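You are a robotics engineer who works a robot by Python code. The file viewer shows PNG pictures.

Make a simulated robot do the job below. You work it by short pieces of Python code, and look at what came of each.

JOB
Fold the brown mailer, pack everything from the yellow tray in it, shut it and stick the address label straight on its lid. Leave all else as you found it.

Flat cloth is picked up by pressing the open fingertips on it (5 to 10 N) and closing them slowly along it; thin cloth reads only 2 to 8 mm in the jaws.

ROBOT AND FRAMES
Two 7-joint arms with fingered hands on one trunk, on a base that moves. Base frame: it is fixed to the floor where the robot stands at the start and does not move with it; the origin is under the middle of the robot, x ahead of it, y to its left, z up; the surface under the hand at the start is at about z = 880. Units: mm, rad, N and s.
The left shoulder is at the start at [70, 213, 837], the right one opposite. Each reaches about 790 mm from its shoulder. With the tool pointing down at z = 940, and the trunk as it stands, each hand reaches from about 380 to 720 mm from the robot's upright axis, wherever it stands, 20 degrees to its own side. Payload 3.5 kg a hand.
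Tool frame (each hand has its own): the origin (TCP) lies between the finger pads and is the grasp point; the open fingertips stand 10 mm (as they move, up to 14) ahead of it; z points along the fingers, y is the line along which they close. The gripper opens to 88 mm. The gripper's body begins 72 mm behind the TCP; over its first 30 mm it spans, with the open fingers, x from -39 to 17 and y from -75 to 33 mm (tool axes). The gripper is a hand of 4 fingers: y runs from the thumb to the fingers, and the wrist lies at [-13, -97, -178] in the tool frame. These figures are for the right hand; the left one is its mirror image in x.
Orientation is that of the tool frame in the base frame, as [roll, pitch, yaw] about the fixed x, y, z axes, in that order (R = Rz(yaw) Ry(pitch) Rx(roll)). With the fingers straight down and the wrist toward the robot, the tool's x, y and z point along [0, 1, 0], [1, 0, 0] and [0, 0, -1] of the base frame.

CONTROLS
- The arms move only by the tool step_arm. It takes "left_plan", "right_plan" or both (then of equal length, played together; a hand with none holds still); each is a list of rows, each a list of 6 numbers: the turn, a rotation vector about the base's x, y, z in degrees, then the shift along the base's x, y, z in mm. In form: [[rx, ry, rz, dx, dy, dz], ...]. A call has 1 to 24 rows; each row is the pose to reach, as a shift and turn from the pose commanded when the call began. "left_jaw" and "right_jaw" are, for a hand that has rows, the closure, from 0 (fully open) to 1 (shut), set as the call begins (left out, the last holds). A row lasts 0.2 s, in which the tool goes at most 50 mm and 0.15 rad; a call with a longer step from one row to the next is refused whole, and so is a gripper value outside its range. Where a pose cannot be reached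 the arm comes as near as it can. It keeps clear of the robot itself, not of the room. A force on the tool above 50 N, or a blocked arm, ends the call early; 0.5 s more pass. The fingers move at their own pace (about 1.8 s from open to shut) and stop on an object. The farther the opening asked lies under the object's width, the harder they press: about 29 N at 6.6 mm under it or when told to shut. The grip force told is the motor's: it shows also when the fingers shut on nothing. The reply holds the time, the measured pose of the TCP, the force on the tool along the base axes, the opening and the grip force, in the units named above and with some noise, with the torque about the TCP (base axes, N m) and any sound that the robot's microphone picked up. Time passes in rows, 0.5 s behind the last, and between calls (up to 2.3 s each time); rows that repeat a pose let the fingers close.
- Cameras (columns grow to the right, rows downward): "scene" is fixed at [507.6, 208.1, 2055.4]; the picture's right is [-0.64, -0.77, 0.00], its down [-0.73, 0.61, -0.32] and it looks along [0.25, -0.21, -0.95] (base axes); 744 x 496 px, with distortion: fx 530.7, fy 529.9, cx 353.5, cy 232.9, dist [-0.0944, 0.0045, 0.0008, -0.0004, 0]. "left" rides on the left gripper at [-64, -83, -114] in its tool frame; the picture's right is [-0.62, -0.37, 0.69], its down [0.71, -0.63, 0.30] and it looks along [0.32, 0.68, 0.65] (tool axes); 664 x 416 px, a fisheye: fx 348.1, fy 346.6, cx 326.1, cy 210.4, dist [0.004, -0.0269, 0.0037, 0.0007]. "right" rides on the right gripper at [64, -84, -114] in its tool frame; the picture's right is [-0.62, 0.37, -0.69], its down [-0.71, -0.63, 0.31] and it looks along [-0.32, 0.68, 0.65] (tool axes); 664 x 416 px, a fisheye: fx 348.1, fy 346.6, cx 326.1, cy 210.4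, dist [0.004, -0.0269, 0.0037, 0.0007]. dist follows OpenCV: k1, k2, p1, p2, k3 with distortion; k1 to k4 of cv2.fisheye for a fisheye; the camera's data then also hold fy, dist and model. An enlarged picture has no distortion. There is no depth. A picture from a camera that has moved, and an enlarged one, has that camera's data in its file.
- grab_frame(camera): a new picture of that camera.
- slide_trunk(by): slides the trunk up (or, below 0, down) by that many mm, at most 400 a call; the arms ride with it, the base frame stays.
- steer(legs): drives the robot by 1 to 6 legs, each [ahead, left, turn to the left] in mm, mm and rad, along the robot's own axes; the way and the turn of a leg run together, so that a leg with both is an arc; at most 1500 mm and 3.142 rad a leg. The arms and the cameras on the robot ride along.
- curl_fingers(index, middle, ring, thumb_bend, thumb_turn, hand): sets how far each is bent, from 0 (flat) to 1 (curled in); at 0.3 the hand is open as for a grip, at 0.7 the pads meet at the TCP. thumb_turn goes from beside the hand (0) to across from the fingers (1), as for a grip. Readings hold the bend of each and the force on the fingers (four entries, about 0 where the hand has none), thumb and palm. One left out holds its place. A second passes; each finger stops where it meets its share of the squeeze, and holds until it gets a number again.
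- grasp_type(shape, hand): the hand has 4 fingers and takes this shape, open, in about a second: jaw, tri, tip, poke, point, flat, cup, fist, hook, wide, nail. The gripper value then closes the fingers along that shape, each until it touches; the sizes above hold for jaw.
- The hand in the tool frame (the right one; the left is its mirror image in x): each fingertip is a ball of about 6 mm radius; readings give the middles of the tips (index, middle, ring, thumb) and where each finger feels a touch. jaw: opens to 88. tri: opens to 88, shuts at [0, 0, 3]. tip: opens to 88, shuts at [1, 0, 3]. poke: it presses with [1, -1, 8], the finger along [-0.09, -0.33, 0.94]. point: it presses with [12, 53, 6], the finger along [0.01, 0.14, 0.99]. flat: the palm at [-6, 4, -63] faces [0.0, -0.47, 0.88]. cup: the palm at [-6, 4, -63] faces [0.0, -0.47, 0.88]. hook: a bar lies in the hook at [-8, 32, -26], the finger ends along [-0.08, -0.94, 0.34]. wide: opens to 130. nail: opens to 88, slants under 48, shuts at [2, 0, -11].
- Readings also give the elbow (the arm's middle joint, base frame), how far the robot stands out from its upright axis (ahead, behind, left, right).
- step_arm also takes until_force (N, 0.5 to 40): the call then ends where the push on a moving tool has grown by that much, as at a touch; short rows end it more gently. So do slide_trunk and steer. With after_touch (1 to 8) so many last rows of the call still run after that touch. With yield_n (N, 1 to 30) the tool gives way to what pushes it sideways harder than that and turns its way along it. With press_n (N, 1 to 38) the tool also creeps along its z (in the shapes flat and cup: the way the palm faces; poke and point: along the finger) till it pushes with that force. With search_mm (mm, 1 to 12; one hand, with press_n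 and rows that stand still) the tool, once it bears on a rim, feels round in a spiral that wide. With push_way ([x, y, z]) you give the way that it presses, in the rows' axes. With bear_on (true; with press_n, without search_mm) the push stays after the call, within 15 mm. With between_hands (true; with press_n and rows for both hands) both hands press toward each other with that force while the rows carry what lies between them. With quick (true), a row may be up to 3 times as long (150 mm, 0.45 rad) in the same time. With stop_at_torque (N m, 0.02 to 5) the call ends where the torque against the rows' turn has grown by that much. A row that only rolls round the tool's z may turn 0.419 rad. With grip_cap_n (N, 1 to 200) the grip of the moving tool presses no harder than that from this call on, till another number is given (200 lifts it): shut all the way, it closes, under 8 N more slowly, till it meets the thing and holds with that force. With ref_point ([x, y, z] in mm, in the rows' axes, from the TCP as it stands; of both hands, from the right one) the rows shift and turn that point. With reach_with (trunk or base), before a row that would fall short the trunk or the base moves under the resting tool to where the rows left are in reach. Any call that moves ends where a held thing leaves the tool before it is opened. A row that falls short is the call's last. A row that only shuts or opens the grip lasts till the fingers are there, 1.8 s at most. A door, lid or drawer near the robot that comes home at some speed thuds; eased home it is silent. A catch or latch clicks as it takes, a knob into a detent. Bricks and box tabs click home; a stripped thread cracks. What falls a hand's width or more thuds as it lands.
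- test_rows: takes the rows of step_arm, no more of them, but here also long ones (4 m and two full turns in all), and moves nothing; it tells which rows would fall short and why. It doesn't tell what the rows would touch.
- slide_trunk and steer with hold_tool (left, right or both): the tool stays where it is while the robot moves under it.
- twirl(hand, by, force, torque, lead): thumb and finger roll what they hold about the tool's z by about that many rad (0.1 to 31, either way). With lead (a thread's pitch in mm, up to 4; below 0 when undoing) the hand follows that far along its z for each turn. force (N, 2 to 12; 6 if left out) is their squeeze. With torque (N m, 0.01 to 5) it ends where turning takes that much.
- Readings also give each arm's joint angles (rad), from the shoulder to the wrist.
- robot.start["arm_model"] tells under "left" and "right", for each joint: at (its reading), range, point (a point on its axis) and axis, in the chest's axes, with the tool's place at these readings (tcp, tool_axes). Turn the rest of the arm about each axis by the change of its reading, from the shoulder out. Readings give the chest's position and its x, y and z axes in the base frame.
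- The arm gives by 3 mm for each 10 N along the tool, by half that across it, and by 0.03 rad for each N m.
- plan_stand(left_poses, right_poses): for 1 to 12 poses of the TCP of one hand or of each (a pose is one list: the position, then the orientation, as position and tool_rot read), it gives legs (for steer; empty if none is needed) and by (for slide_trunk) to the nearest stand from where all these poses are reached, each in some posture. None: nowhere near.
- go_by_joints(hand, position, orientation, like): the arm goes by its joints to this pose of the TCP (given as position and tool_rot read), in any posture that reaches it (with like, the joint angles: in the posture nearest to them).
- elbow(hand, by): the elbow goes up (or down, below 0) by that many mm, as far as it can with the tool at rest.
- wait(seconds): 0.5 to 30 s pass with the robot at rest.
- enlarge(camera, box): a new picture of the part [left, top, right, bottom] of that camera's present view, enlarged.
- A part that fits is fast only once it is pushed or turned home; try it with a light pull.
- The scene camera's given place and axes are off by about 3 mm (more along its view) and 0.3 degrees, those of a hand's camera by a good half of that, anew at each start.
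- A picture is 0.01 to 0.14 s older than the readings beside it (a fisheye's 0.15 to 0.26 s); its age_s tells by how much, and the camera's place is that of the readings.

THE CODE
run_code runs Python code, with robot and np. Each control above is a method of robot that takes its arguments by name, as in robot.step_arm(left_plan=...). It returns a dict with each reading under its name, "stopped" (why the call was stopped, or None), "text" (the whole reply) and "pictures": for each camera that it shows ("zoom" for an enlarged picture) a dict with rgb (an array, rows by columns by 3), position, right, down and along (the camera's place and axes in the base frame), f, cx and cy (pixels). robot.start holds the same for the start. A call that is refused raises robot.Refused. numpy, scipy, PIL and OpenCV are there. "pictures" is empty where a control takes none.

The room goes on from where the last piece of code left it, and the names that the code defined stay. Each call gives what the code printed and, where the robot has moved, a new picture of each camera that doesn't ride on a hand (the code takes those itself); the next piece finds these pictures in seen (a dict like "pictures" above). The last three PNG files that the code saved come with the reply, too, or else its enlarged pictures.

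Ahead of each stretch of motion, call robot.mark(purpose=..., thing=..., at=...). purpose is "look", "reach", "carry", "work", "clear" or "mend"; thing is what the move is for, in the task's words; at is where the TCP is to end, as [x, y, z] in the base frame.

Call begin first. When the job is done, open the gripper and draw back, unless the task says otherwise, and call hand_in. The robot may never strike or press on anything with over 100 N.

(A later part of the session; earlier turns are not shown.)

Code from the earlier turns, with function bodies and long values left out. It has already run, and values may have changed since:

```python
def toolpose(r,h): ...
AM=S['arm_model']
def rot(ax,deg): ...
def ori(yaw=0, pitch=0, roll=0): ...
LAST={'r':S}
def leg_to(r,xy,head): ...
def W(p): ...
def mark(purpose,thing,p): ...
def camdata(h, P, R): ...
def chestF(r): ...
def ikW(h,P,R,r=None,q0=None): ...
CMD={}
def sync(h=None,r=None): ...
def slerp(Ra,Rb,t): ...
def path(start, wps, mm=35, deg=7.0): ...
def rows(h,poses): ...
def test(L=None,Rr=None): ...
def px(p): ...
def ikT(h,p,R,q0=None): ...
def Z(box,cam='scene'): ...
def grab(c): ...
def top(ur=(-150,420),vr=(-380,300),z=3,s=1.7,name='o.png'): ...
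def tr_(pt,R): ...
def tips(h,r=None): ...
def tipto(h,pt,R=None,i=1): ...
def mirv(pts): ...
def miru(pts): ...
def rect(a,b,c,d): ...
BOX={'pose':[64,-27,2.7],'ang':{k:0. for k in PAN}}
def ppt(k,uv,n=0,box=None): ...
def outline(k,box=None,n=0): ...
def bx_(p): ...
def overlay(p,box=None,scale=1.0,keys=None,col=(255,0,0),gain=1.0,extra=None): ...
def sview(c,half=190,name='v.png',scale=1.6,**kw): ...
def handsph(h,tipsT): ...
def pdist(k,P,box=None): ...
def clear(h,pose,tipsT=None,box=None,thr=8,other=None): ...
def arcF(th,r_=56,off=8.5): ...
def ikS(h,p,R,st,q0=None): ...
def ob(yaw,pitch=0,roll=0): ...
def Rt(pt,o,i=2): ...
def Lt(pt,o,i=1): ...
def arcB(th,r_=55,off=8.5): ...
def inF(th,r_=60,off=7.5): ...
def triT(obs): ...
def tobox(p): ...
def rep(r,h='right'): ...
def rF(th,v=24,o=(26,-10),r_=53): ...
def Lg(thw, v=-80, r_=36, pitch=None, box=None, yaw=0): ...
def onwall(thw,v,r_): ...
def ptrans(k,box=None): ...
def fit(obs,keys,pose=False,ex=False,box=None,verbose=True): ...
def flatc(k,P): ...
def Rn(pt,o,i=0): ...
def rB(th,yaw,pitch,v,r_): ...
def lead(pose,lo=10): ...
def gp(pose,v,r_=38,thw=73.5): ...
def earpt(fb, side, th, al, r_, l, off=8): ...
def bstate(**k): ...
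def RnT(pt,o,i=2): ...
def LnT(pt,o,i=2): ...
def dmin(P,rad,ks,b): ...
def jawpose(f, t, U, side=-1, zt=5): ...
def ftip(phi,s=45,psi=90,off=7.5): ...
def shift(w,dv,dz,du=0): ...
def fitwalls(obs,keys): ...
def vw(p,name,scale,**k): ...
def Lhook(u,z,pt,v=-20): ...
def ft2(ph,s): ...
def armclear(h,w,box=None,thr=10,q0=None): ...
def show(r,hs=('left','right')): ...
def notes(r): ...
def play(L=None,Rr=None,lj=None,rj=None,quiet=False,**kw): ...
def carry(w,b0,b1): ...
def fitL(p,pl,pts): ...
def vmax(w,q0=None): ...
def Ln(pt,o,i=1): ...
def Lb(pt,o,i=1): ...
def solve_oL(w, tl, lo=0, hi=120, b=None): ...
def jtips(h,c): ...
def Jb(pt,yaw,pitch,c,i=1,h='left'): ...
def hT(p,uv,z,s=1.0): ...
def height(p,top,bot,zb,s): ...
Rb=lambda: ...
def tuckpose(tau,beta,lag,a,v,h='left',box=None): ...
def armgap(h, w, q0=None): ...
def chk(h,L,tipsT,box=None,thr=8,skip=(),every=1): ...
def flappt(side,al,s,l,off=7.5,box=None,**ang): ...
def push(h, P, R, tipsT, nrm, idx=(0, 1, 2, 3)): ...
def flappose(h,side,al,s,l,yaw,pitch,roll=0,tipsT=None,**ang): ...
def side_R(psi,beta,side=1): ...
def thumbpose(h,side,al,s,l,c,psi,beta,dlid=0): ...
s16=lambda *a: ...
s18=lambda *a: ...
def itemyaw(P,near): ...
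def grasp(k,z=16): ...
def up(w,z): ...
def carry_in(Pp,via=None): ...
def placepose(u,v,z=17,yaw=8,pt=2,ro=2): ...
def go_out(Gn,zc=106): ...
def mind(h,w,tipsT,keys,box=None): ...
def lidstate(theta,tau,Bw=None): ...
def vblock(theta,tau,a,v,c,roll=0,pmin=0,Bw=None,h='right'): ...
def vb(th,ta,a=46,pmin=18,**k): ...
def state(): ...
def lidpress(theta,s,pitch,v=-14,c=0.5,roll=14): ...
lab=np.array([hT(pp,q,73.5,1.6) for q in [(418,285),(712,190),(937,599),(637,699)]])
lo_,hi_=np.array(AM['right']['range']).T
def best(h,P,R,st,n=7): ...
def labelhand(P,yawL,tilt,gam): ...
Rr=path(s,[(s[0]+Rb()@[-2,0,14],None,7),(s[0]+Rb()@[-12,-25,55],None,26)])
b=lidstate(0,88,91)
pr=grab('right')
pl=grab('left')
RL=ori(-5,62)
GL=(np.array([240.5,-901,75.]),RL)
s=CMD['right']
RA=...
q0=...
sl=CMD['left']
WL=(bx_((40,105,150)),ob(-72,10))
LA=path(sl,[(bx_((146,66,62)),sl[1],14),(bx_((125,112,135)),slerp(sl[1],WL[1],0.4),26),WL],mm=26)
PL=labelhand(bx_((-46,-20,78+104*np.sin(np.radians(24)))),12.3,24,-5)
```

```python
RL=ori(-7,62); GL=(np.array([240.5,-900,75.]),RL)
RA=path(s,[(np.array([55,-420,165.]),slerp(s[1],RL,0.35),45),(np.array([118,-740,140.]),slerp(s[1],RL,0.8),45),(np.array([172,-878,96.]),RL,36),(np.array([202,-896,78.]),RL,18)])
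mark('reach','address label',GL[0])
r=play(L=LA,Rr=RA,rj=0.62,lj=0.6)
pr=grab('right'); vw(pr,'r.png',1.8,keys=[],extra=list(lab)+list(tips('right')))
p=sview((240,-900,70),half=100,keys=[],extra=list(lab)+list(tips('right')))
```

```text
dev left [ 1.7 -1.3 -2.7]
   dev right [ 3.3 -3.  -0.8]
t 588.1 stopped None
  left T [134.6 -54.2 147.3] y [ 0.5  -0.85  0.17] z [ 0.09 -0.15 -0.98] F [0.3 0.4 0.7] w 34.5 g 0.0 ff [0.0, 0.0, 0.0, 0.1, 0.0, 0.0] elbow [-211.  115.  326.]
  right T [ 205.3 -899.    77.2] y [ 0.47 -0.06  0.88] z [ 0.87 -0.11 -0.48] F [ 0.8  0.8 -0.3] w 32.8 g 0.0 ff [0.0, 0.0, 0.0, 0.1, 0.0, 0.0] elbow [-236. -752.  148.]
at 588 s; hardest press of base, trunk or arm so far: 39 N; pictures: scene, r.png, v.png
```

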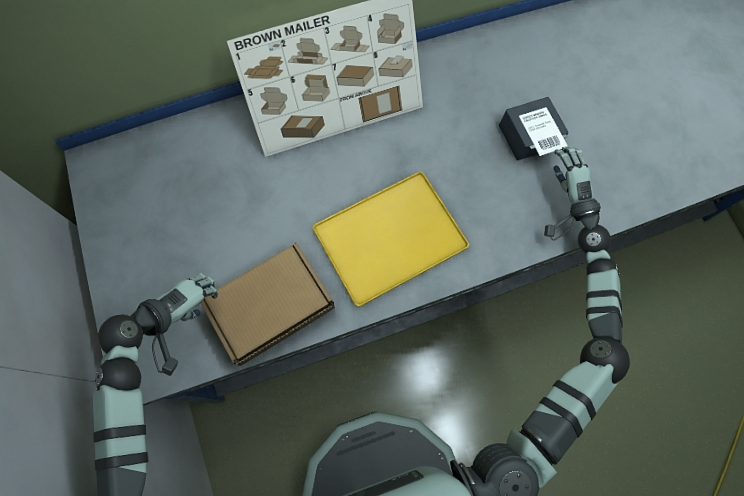

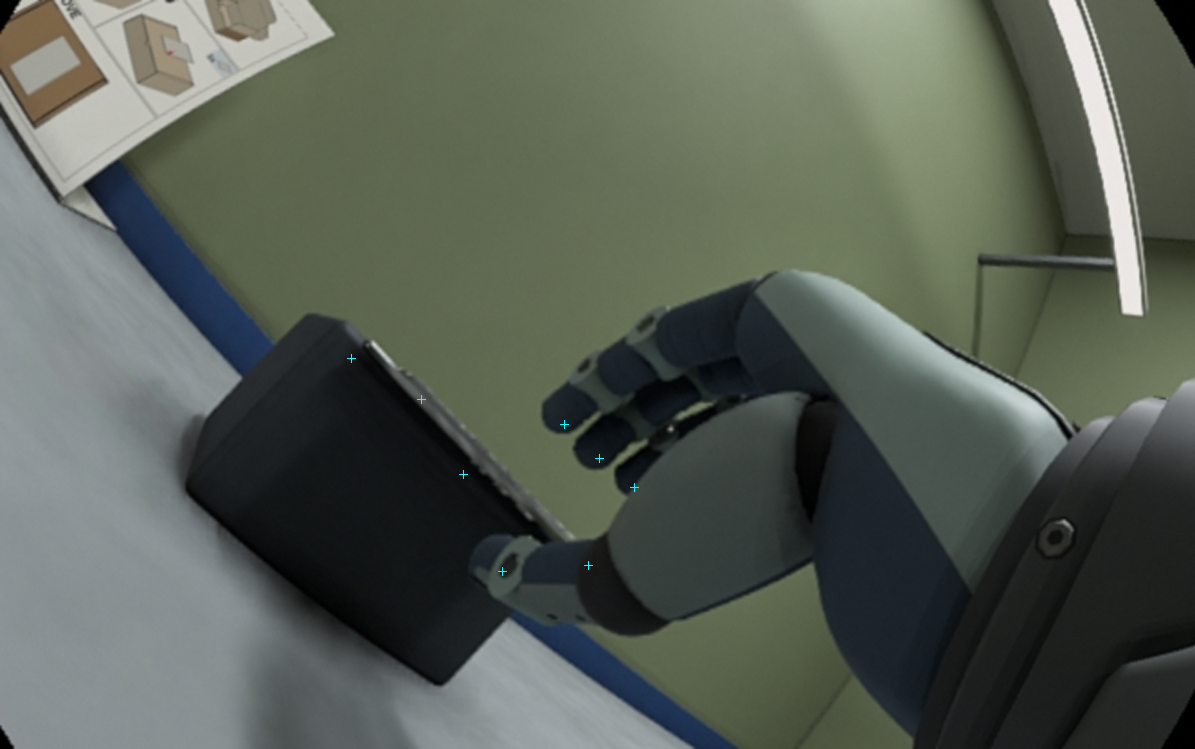

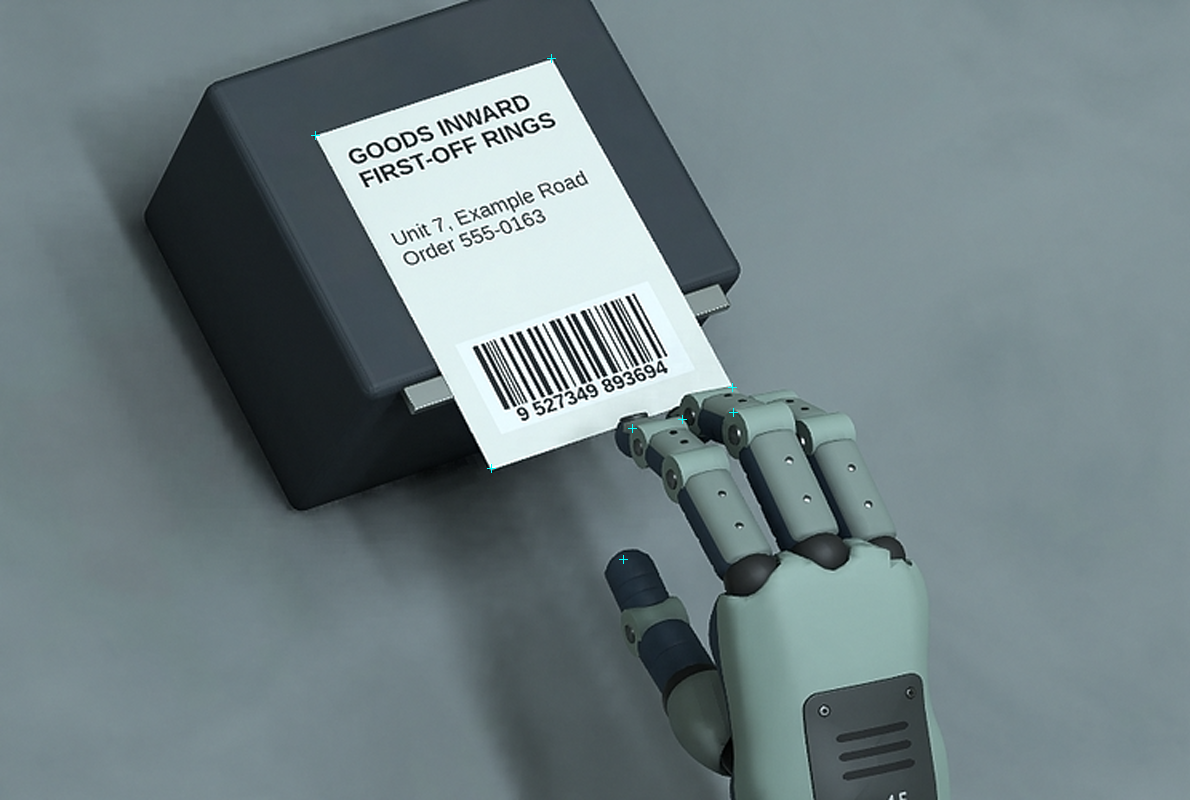

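```python
pz=Z([160,165,385,345],'right'); vw(pz,'r.png',1.9,keys=[],gain=1.6,extra=list(lab)+list(tips('right'))+[(254,-854,71),(262,-844,73),(263,-844,0),(263,-961,0)]); print(pz['rgb'].shape, tips('right'))
```

```text
(664, 664, 3) [[ 219.8 -895.7   95.3]
 [ 217.2 -909.6   95.9]
 [ 214.  -923.1   97.4]
 [ 197.2 -897.7   55.7]]
at 588 s; hardest press of base, trunk or arm so far: 39 N; pictures: r.png
```

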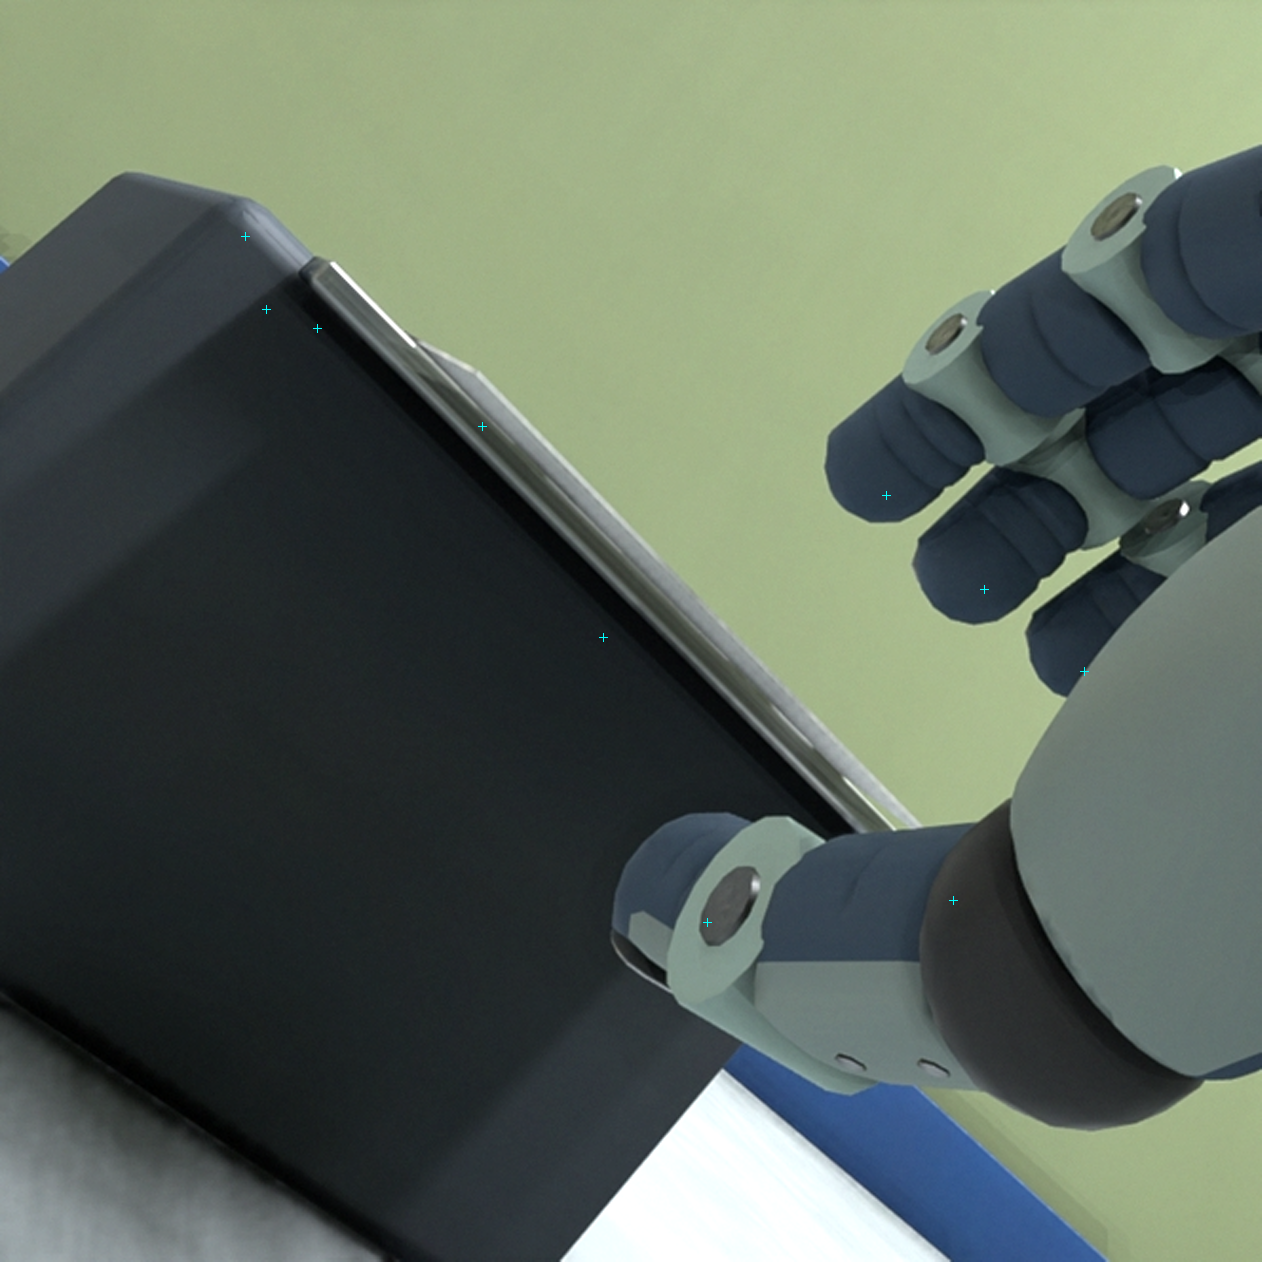

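```python
GL=(np.array([237.,-897.5,77.8]),RL)
r=play(Rr=path(CMD['right'],[(GL[0],RL,10)])); print(tips('right'))
if np.linalg.norm(r['right_ft_force'])<2.5:
    r=play(Rr=[GL]*4,rj=1,grip_cap_n=12); print(tips('right'))
pz=Z([200,165,425,345],'right'); vw(pz,'r.png',1.6,keys=[],gain=1.4)
p=sview((260,-900,70),half=100,keys=[],extra=list(lab))
```

```text
dev right [ 3.  -3.3 -1.2]
t 589.5 stopped None
  right T [ 240.  -900.8   76.6] y [ 0.47 -0.06  0.88] z [ 0.87 -0.11 -0.48] F [ 0.5 -0.   0.5] w 32.8 g 0.2 ff [0.0, 0.0, 0.0, 0.0, 0.0, 0.0] elbow [-190. -723.  117.]
[[ 254.5 -897.6   94.7]
 [ 251.9 -911.5   95.3]
 [ 248.6 -925.    96.8]
 [ 231.9 -899.5   55.1]]
   dev right [ 3.3 -3.3  1.6]
t 591.6 stopped None
  right T [ 240.3 -900.8   79.4] y [ 0.46 -0.06  0.88] z [ 0.88 -0.11 -0.47] F [1.2 0.1 2.2] w 0.0 g 12.5 ff [7.4, 2.9, 5.1, 0.0, 11.4, 0.0] elbow [-190. -723.  117.]
  > right_touch: [[4.1, 0.3, 4.9], [-10.9, 1.3, 7.3], [-23.4, 0.4, 3.8], [-0.2, -3.9, -3.6]]
[[ 245.9 -897.4   81. ]
 [ 243.6 -911.    81.2]
 [ 239.6 -923.9   81.4]
 [ 239.6 -900.7   73.5]]
at 592 s; hardest press of base, trunk or arm so far: 39 N; pictures: scene, r.png, v.png
```

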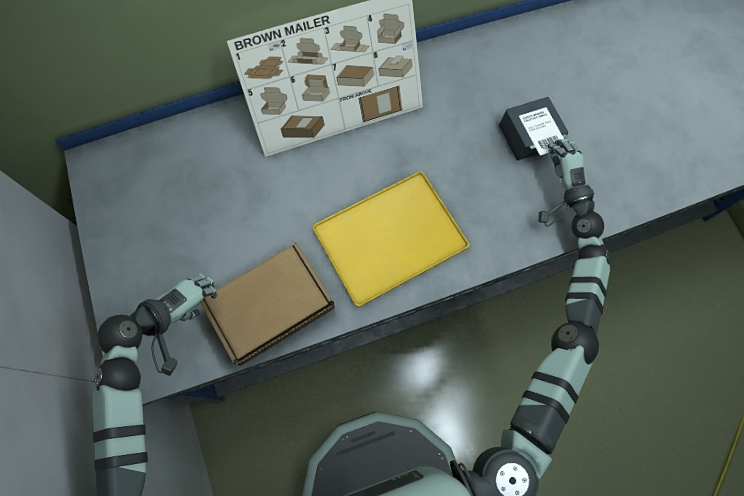

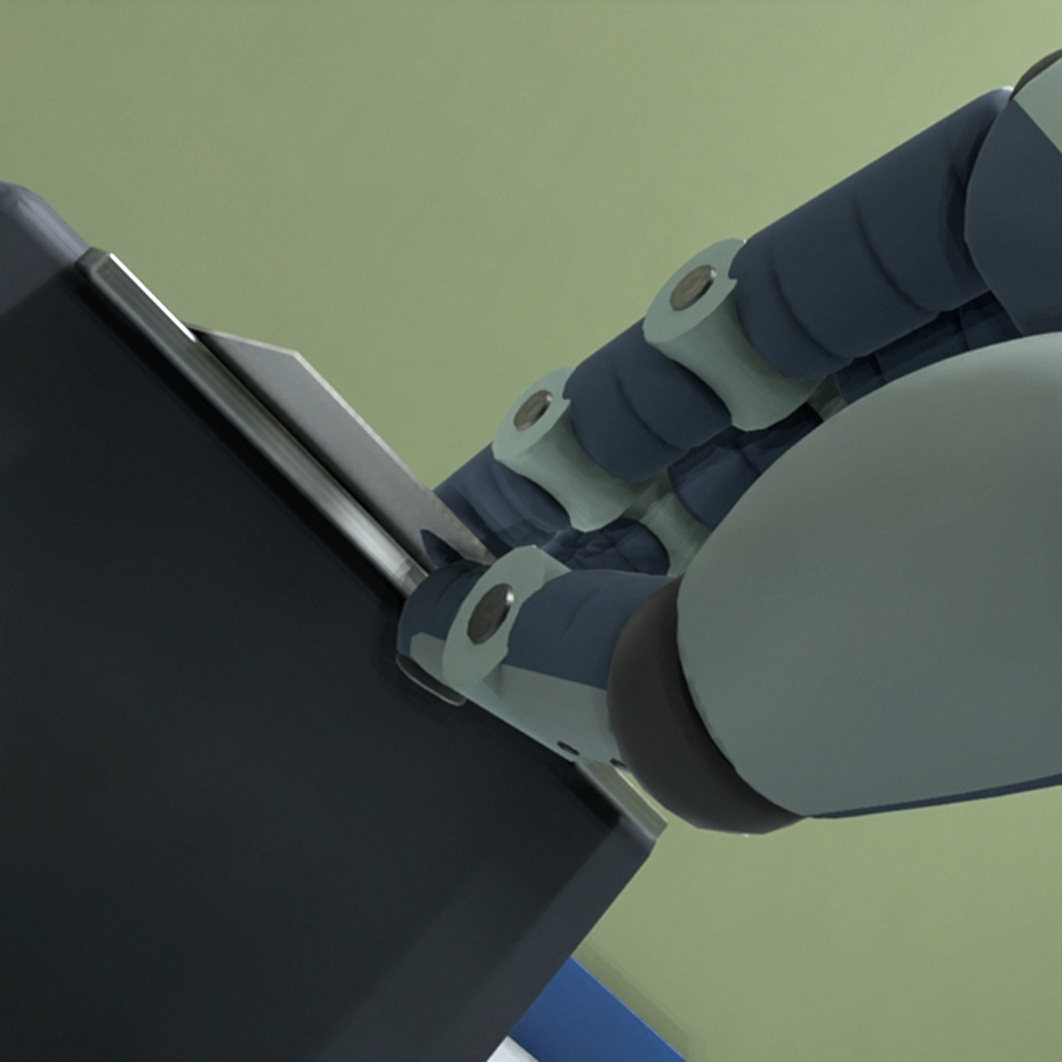

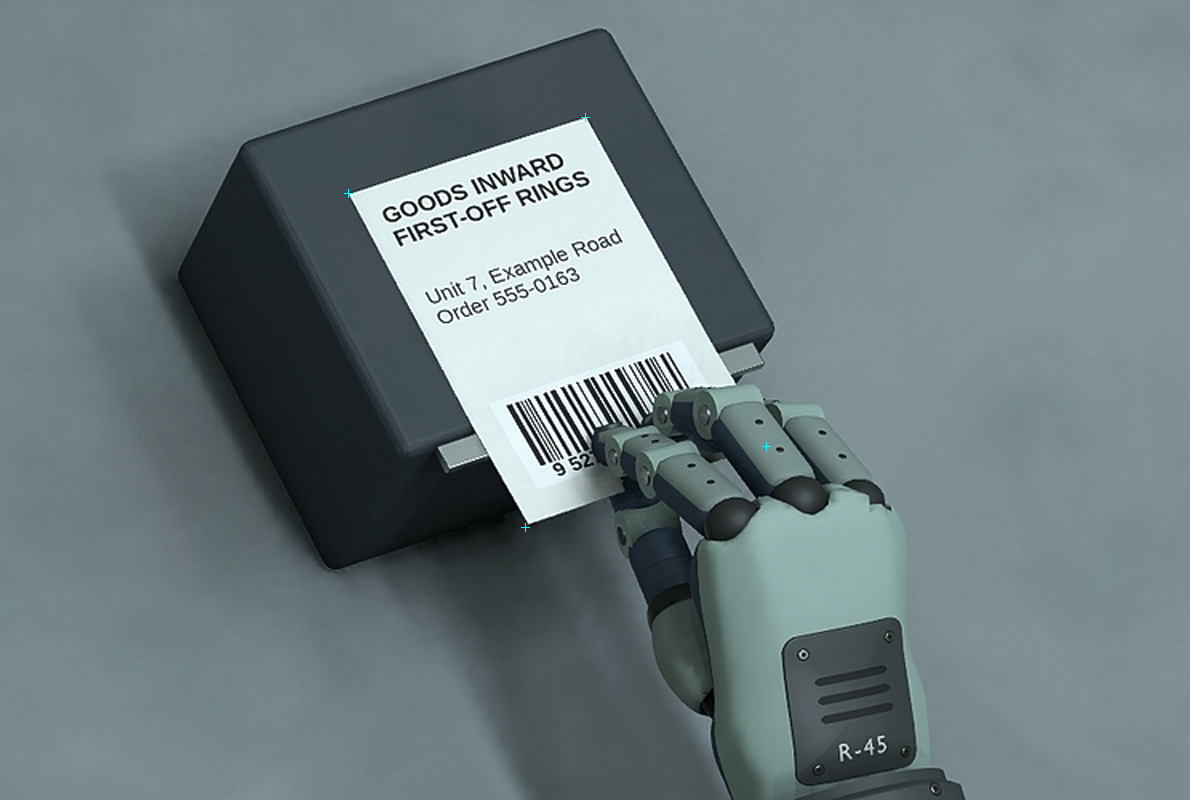

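```python
s=CMD['right']
Rr=path(s,[(s[0]+[2,0,16],None,5),(s[0]+[9,0,50],None,6)])
t=test(Rr=Rr)
mark('work','address label (peel it off)',Rr[-1][0])
r=play(Rr=Rr,until_force=6); print(tips('right'))
pr=grab('right'); vw(pr,'r.png',1.8,keys=[],gain=1.2)
p=sview((270,-900,90),half=100,keys=[],extra=list(lab))
```

```text
every row is in reach
right fingertips at the last pose, as now bent (base frame): [[679.0, -529.0, 1009.0], [673.0, -540.0, 1010.0], [665.0, -551.0, 1010.0], [672.0, -529.0, 1002.0]]
   dev right [ 0.3 -3.6 -0.3]
t 594.3 stopped None
  right T [ 246.3 -901.1  127.5] y [ 0.47 -0.06  0.88] z [ 0.88 -0.11 -0.47] F [ 0.5  0.6 -0.2] w 0.0 g 11.9 ff [7.3, 2.8, 0.1, 0.0, 10.1, 0.0] elbow [-190. -722.  145.]
  > right_touch: [[5.6, -1.6, 2.1], [-9.7, 0.2, 2.8], -, [0.1, -1.3, 2.4]]
[[ 250.7 -896.9  128.9]
 [ 249.3 -911.1  129.9]
 [ 241.7 -923.   126.3]
 [ 245.8 -900.8  122.1]]
at 594 s; hardest press of base, trunk or arm so far: 39 N; pictures: scene, r.png, v.png
```

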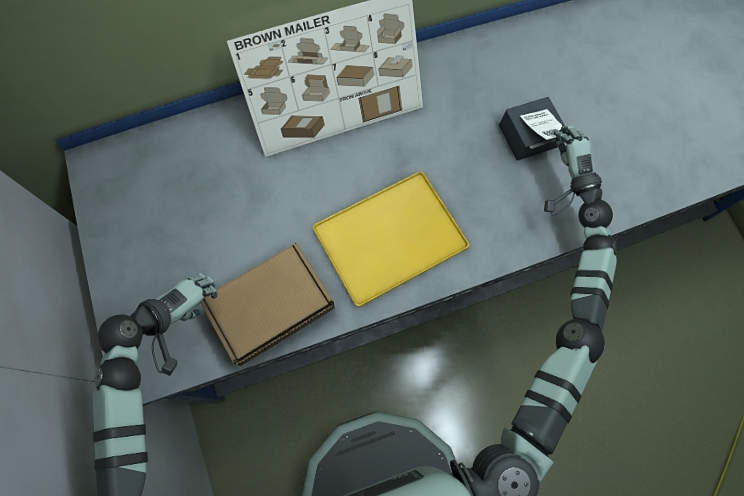

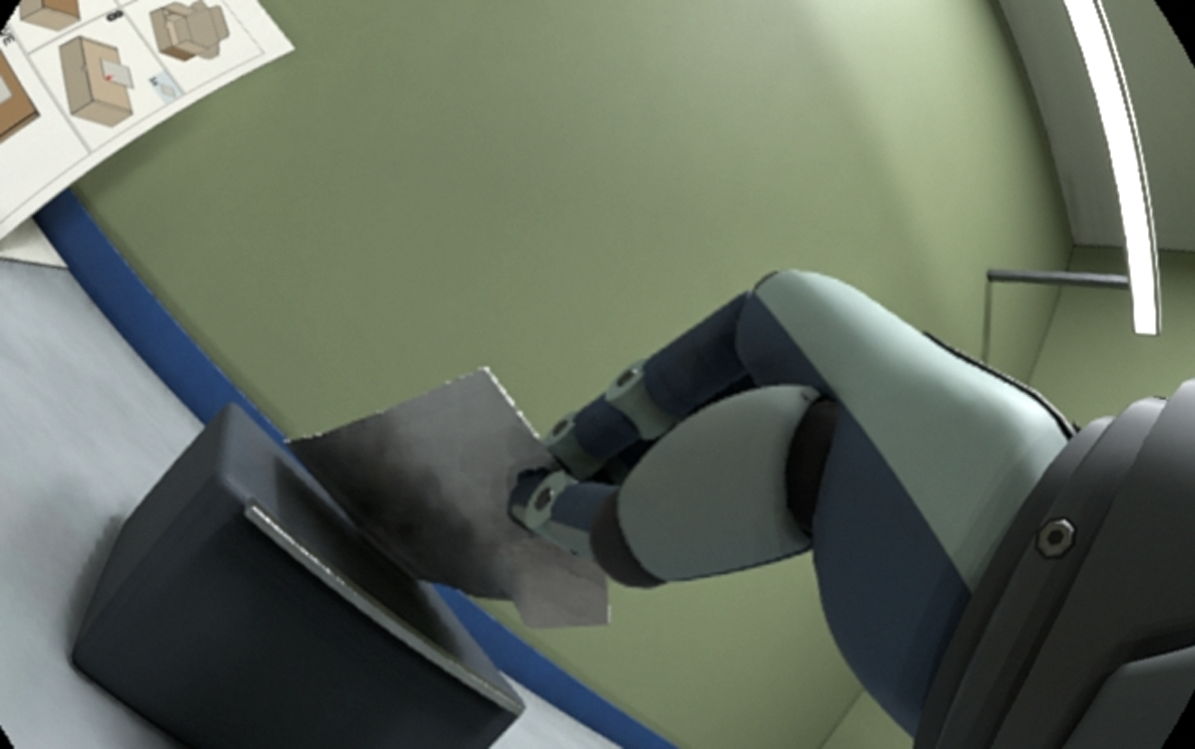

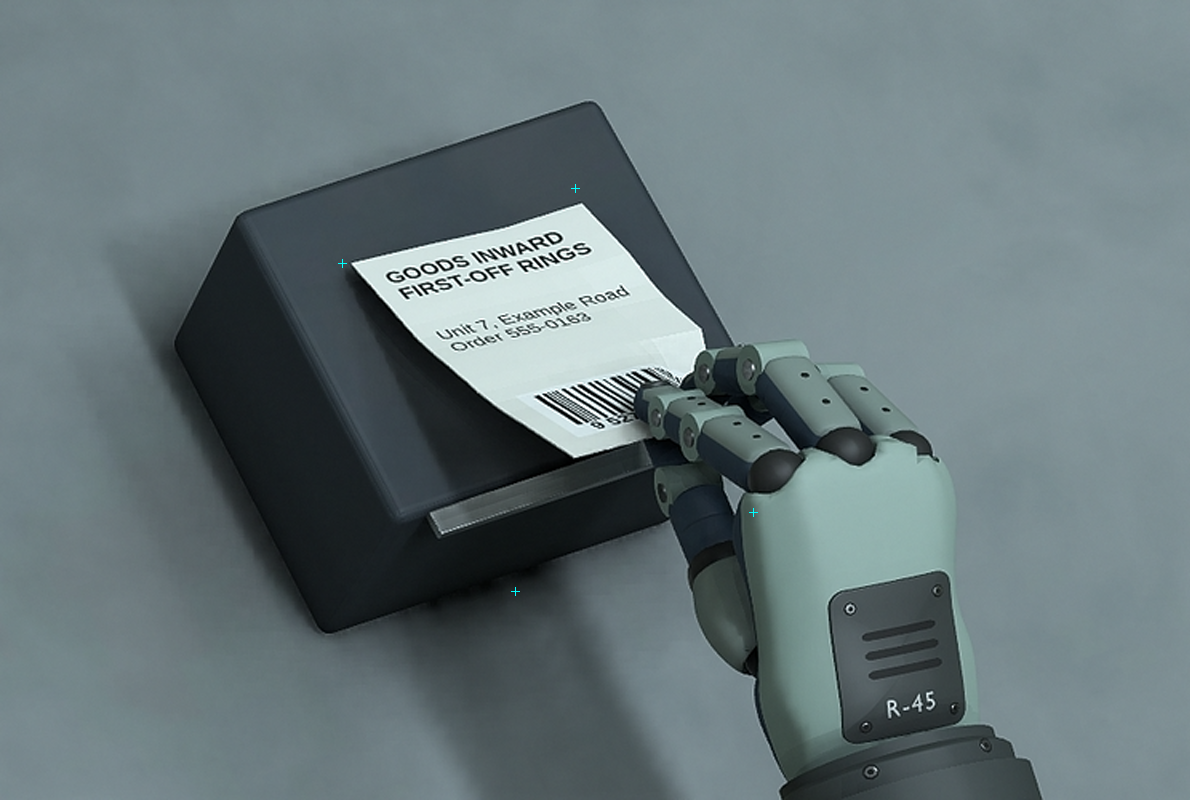

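```python
s=CMD['right']
Rr=path(s,[(s[0]+[-2,2,24],None,9),(s[0]+[-30,50,62],None,24),(np.array([150,-720,205.]),ori(-3,66),36)])
mark('carry','address label',bx_((-46,-20,120)))
r=play(Rr=Rr); print(tips('right'),r['right_bend'])
pr=grab('right'); vw(pr,'r.png',1.8,keys=[],gain=1.2)
p=sview((190,-720,190),half=100,keys=[])
```

```text
t 597.7 stopped None
  right T [ 151.1 -719.2  204.5] y [ 0.41 -0.03  0.91] z [ 0.91 -0.05 -0.41] F [-0.7  0.6  0.2] w 0.0 g 11.8 ff [6.2, 3.6, 0.1, 0.1, 10.1, 0.0] elbow [-336. -779.  134.]
  > right_touch: [[5.7, -0.8, 2.7], [-9.2, -0.4, 2.7], -, [-0.6, -0.7, 4.1]]
[[ 156.7 -713.7  205.8]
 [ 155.4 -727.9  206.3]
 [ 148.2 -741.4  203.1]
 [ 151.  -719.   199.1]] [0.7, 0.7, 0.72, 0.7, 1.0]
at 598 s; hardest press of base, trunk or arm so far: 39 N; pictures: scene, r.png, v.png
```

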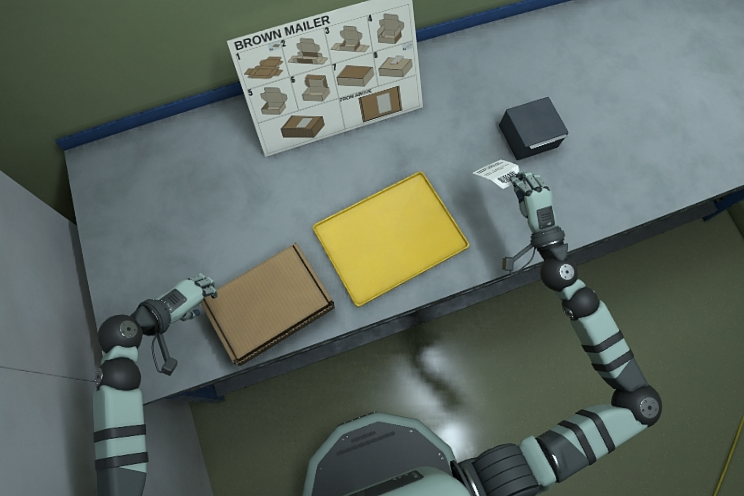

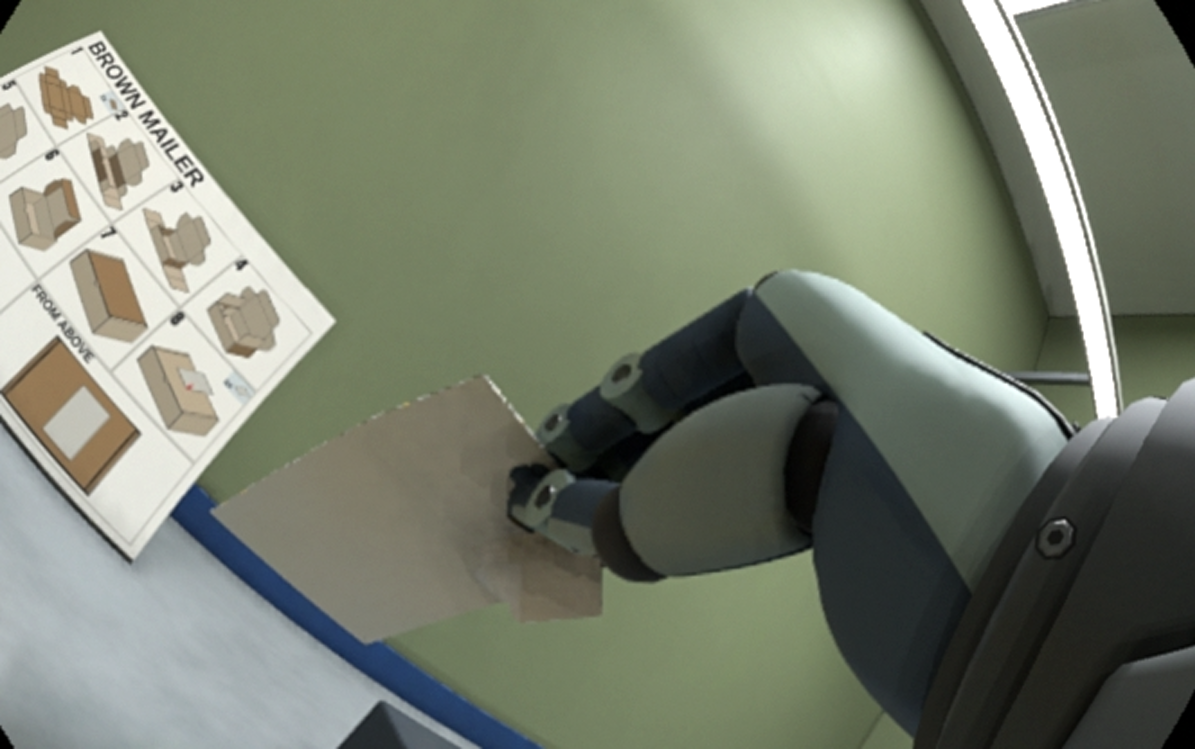

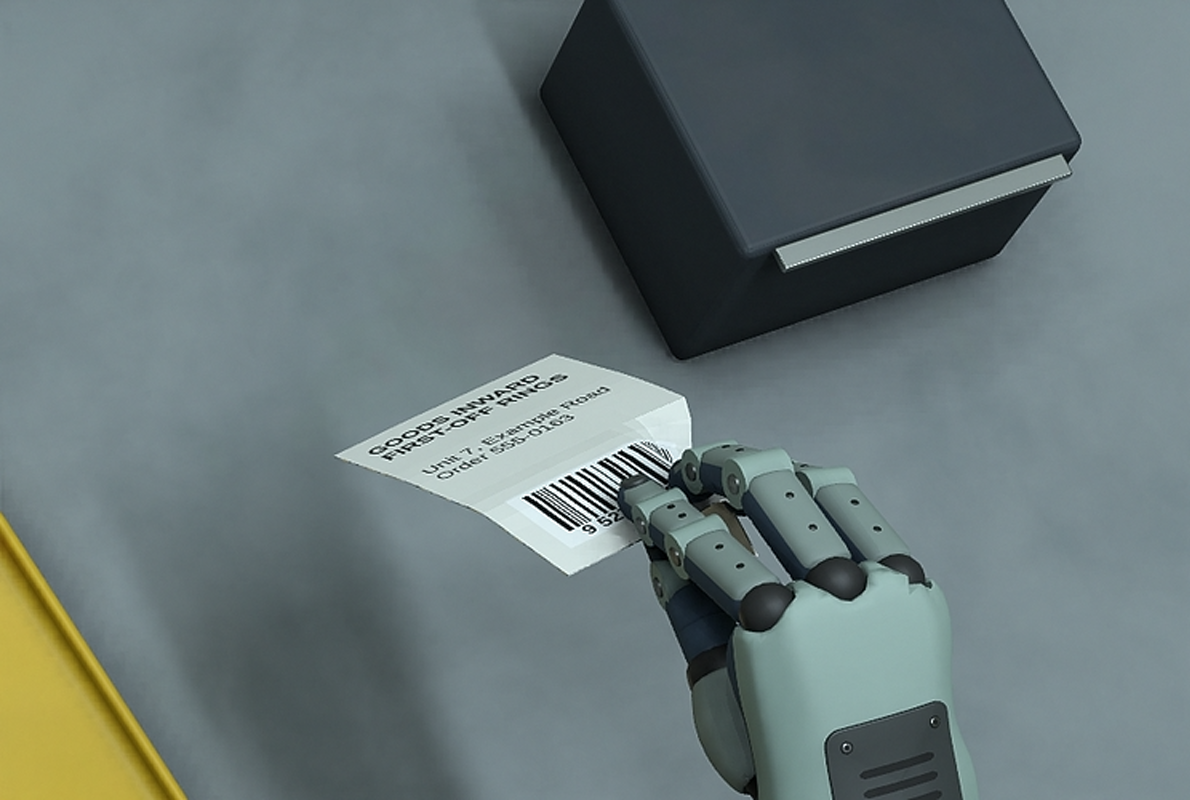

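```python
def intool(P,h='right'):
    r=LAST['r']; Pw,R=toolpose(r,h); return ((W(P)-Pw)@R).round(1)
for nm,a,b in [('FL',(334,455),(212,510)),('FR',(555,353),(367,643)),('NL',(569,574),(485,376)),('kink',(686,395),(512,600))]:
    P,e=triT([(p,s16(*a)),(pr,s18(*b))]); print(nm,P,e,intool(P))
mark('carry','address label',bx_((-46,-20,120)))
r=robot.curl_fingers(ring=0.52,hand='right'); show(r,['right']); print(r['right_bend'],tips('right'))
pr=grab('right'); vw(pr,'r.png',1.8,keys=[],gain=1.2)
p=sview((190,-720,190),half=100,keys=[])
```

```text
FL [ 219.8 -670.   135.4] [0.7 0.7] [ 52.4 -36.1  88.7]
FR [ 229.5 -744.8  132.5] [1.1 1.1] [-21.8 -32.9 102.1]
NL [ 140.  -684.5  211.2] [1. 1.] [ 34.1   0.6 -14.5]
kink [ 187.7 -752.8  179.9] [0. 0.] [-31.7  -6.6  44.9]
t 598.6 stopped None
  right T [ 151.  -719.6  204.6] y [ 0.41 -0.03  0.91] z [ 0.91 -0.05 -0.41] F [ 0.1 -0.5 -0.5] w 0.0 g 10.5 ff [6.4, 3.5, 0.1, 0.1, 9.9, 0.0] elbow [-336. -779.  134.]
  > right_touch: [[6.0, -0.9, 2.7], [-8.7, 0.8, 3.0], -, [-0.7, -1.8, 2.1]]
[0.7, 0.7, 0.71, 0.7, 1.0] [[ 156.6 -714.1  205.9]
 [ 155.4 -728.2  206.4]
 [ 150.6 -742.   209.5]
 [ 150.9 -719.4  199.2]]
at 599 s; hardest press of base, trunk or arm so far: 39 N; pictures: scene, r.png, v.png
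```

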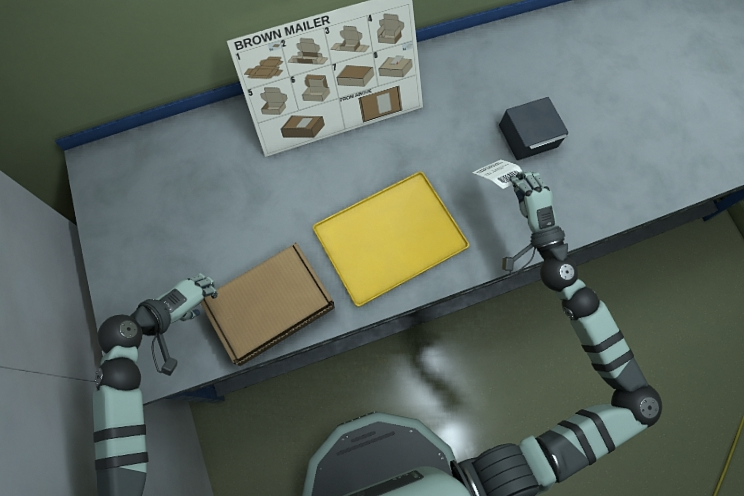

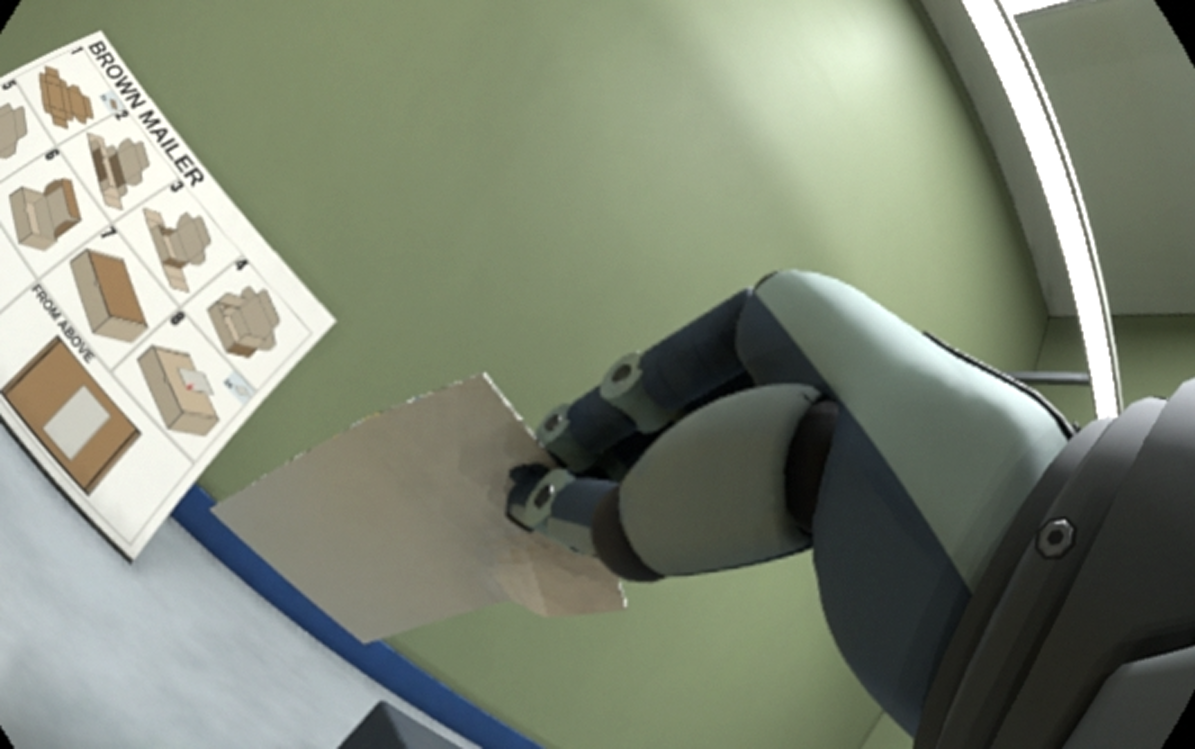

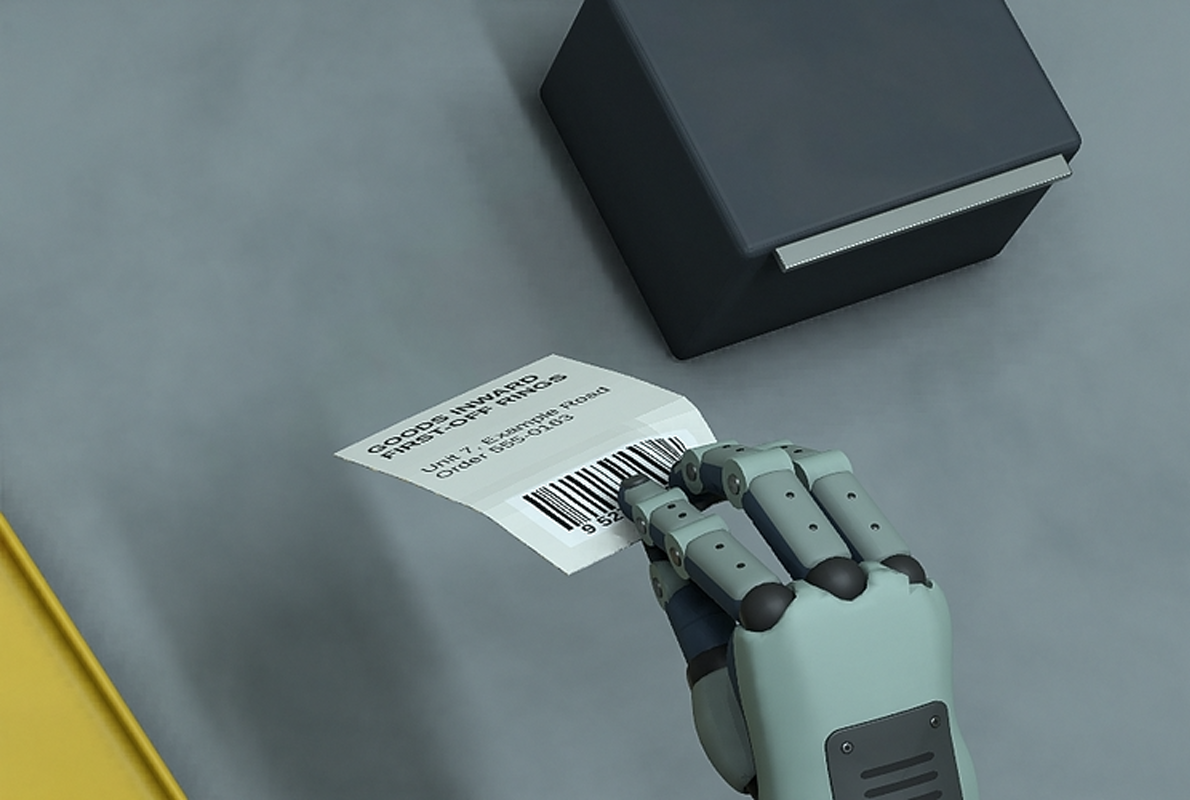

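```python
pr=grab('right'); vw(pr,'r.png',1.8,keys=[],gain=1.2)
p=sview((190,-720,190),half=80,keys=[])
far=np.array([15.3,-35.5,94.5])
RH=ob(-9.5,70); HP=(bx_((54,-20,96))-RH@far,RH); print(tobox(HP[0]))
s=CMD['right']
RA=path(s,[(np.array([95,-480,215.]),slerp(s[1],RH,0.4),42),(HP[0]+[0,-70,38],RH,40),(HP[0]+[0,-12,10],RH,24),(HP[0],RH,10)])
q0=None
for i,w in enumerate(RA):
    q,e,pts=ikT('right',w[0],w[1],q0); q0=q
    if i%2==0 or i==len(RA)-1: print(i,w[0].round(0),round(e),q.round(1),pts[3].round(0),(w[0]+w[1]@[-13,-97,-178]).round(0))
EP=(bx_((-40,-22,98)),ob(-9.5,63))
t=test(Rr=RA+path(HP,[EP],mm=12))
BOX['ang'].update(B=91,lid=90,tuck=88,dL=93,dR=91)
print(clear('right',EP,LAST['r']['right_fingertips'],None,15))
```

```text
[-24.13 -22.44 161.68]
0 [ 141. -680.  207.] 0 [ 2.8  1.6  0.6  2.  -0.1  0.5 -1.6] [-336. -778.  139.] [ -62. -684.  190.]
2 [ 122. -600.  210.] 0 [ 2.7  1.4  0.5  2.2 -0.2  0.7 -1.6] [-321. -774.  171.] [ -80. -606.  191.]
4 [ 104. -520.  213.] 0 [ 2.6  1.2  0.6  2.4 -0.3  1.  -1.6] [-282. -753.  224.] [ -98. -529.  192.]
6 [  95. -443.  212.] 0 [ 2.6  0.9  0.6  2.4 -0.4  1.3 -1.4] [-232. -697.  290.] [-106. -456.  189.]
8 [  96. -370.  207.] 0 [ 2.4  0.6  0.8  2.3 -0.5  1.5 -1.5] [-174. -642.  297.] [-105. -387.  181.]
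10 [  97. -297.  202.] 0 [ 2.2  0.4  1.   2.2 -0.5  1.7 -1.5] [-131. -579.  290.] [-103. -318.  173.]
12 [  97. -242.  190.] 0 [ 2.1  0.2  1.   2.1 -0.5  1.7 -1.6] [-109. -526.  279.] [-102. -264.  160.]
14 [  97. -203.  172.] 0 [ 2.1  0.1  1.   2.  -0.5  1.8 -1.5] [ -98. -485.  265.] [-102. -226.  141.]
16 [  97. -191.  162.] 0 [ 2.1  0.   1.   1.9 -0.5  1.8 -1.5] [ -96. -471.  259.] [-102. -214.  131.]
every row is in reach
right fingertips at the last pose, as now bent (base frame): [[768.0, 191.0, 979.0], [764.0, 177.0, 980.0], [757.0, 166.0, 983.0], [761.0, 187.0, 973.0]]
{'F:thumb': 2, 'lid:thumb': 3, 'tuck:thumb': 4}
at 599 s; hardest press of base, trunk or arm so far: 39 N; pictures: scene, r.png, v.png
```

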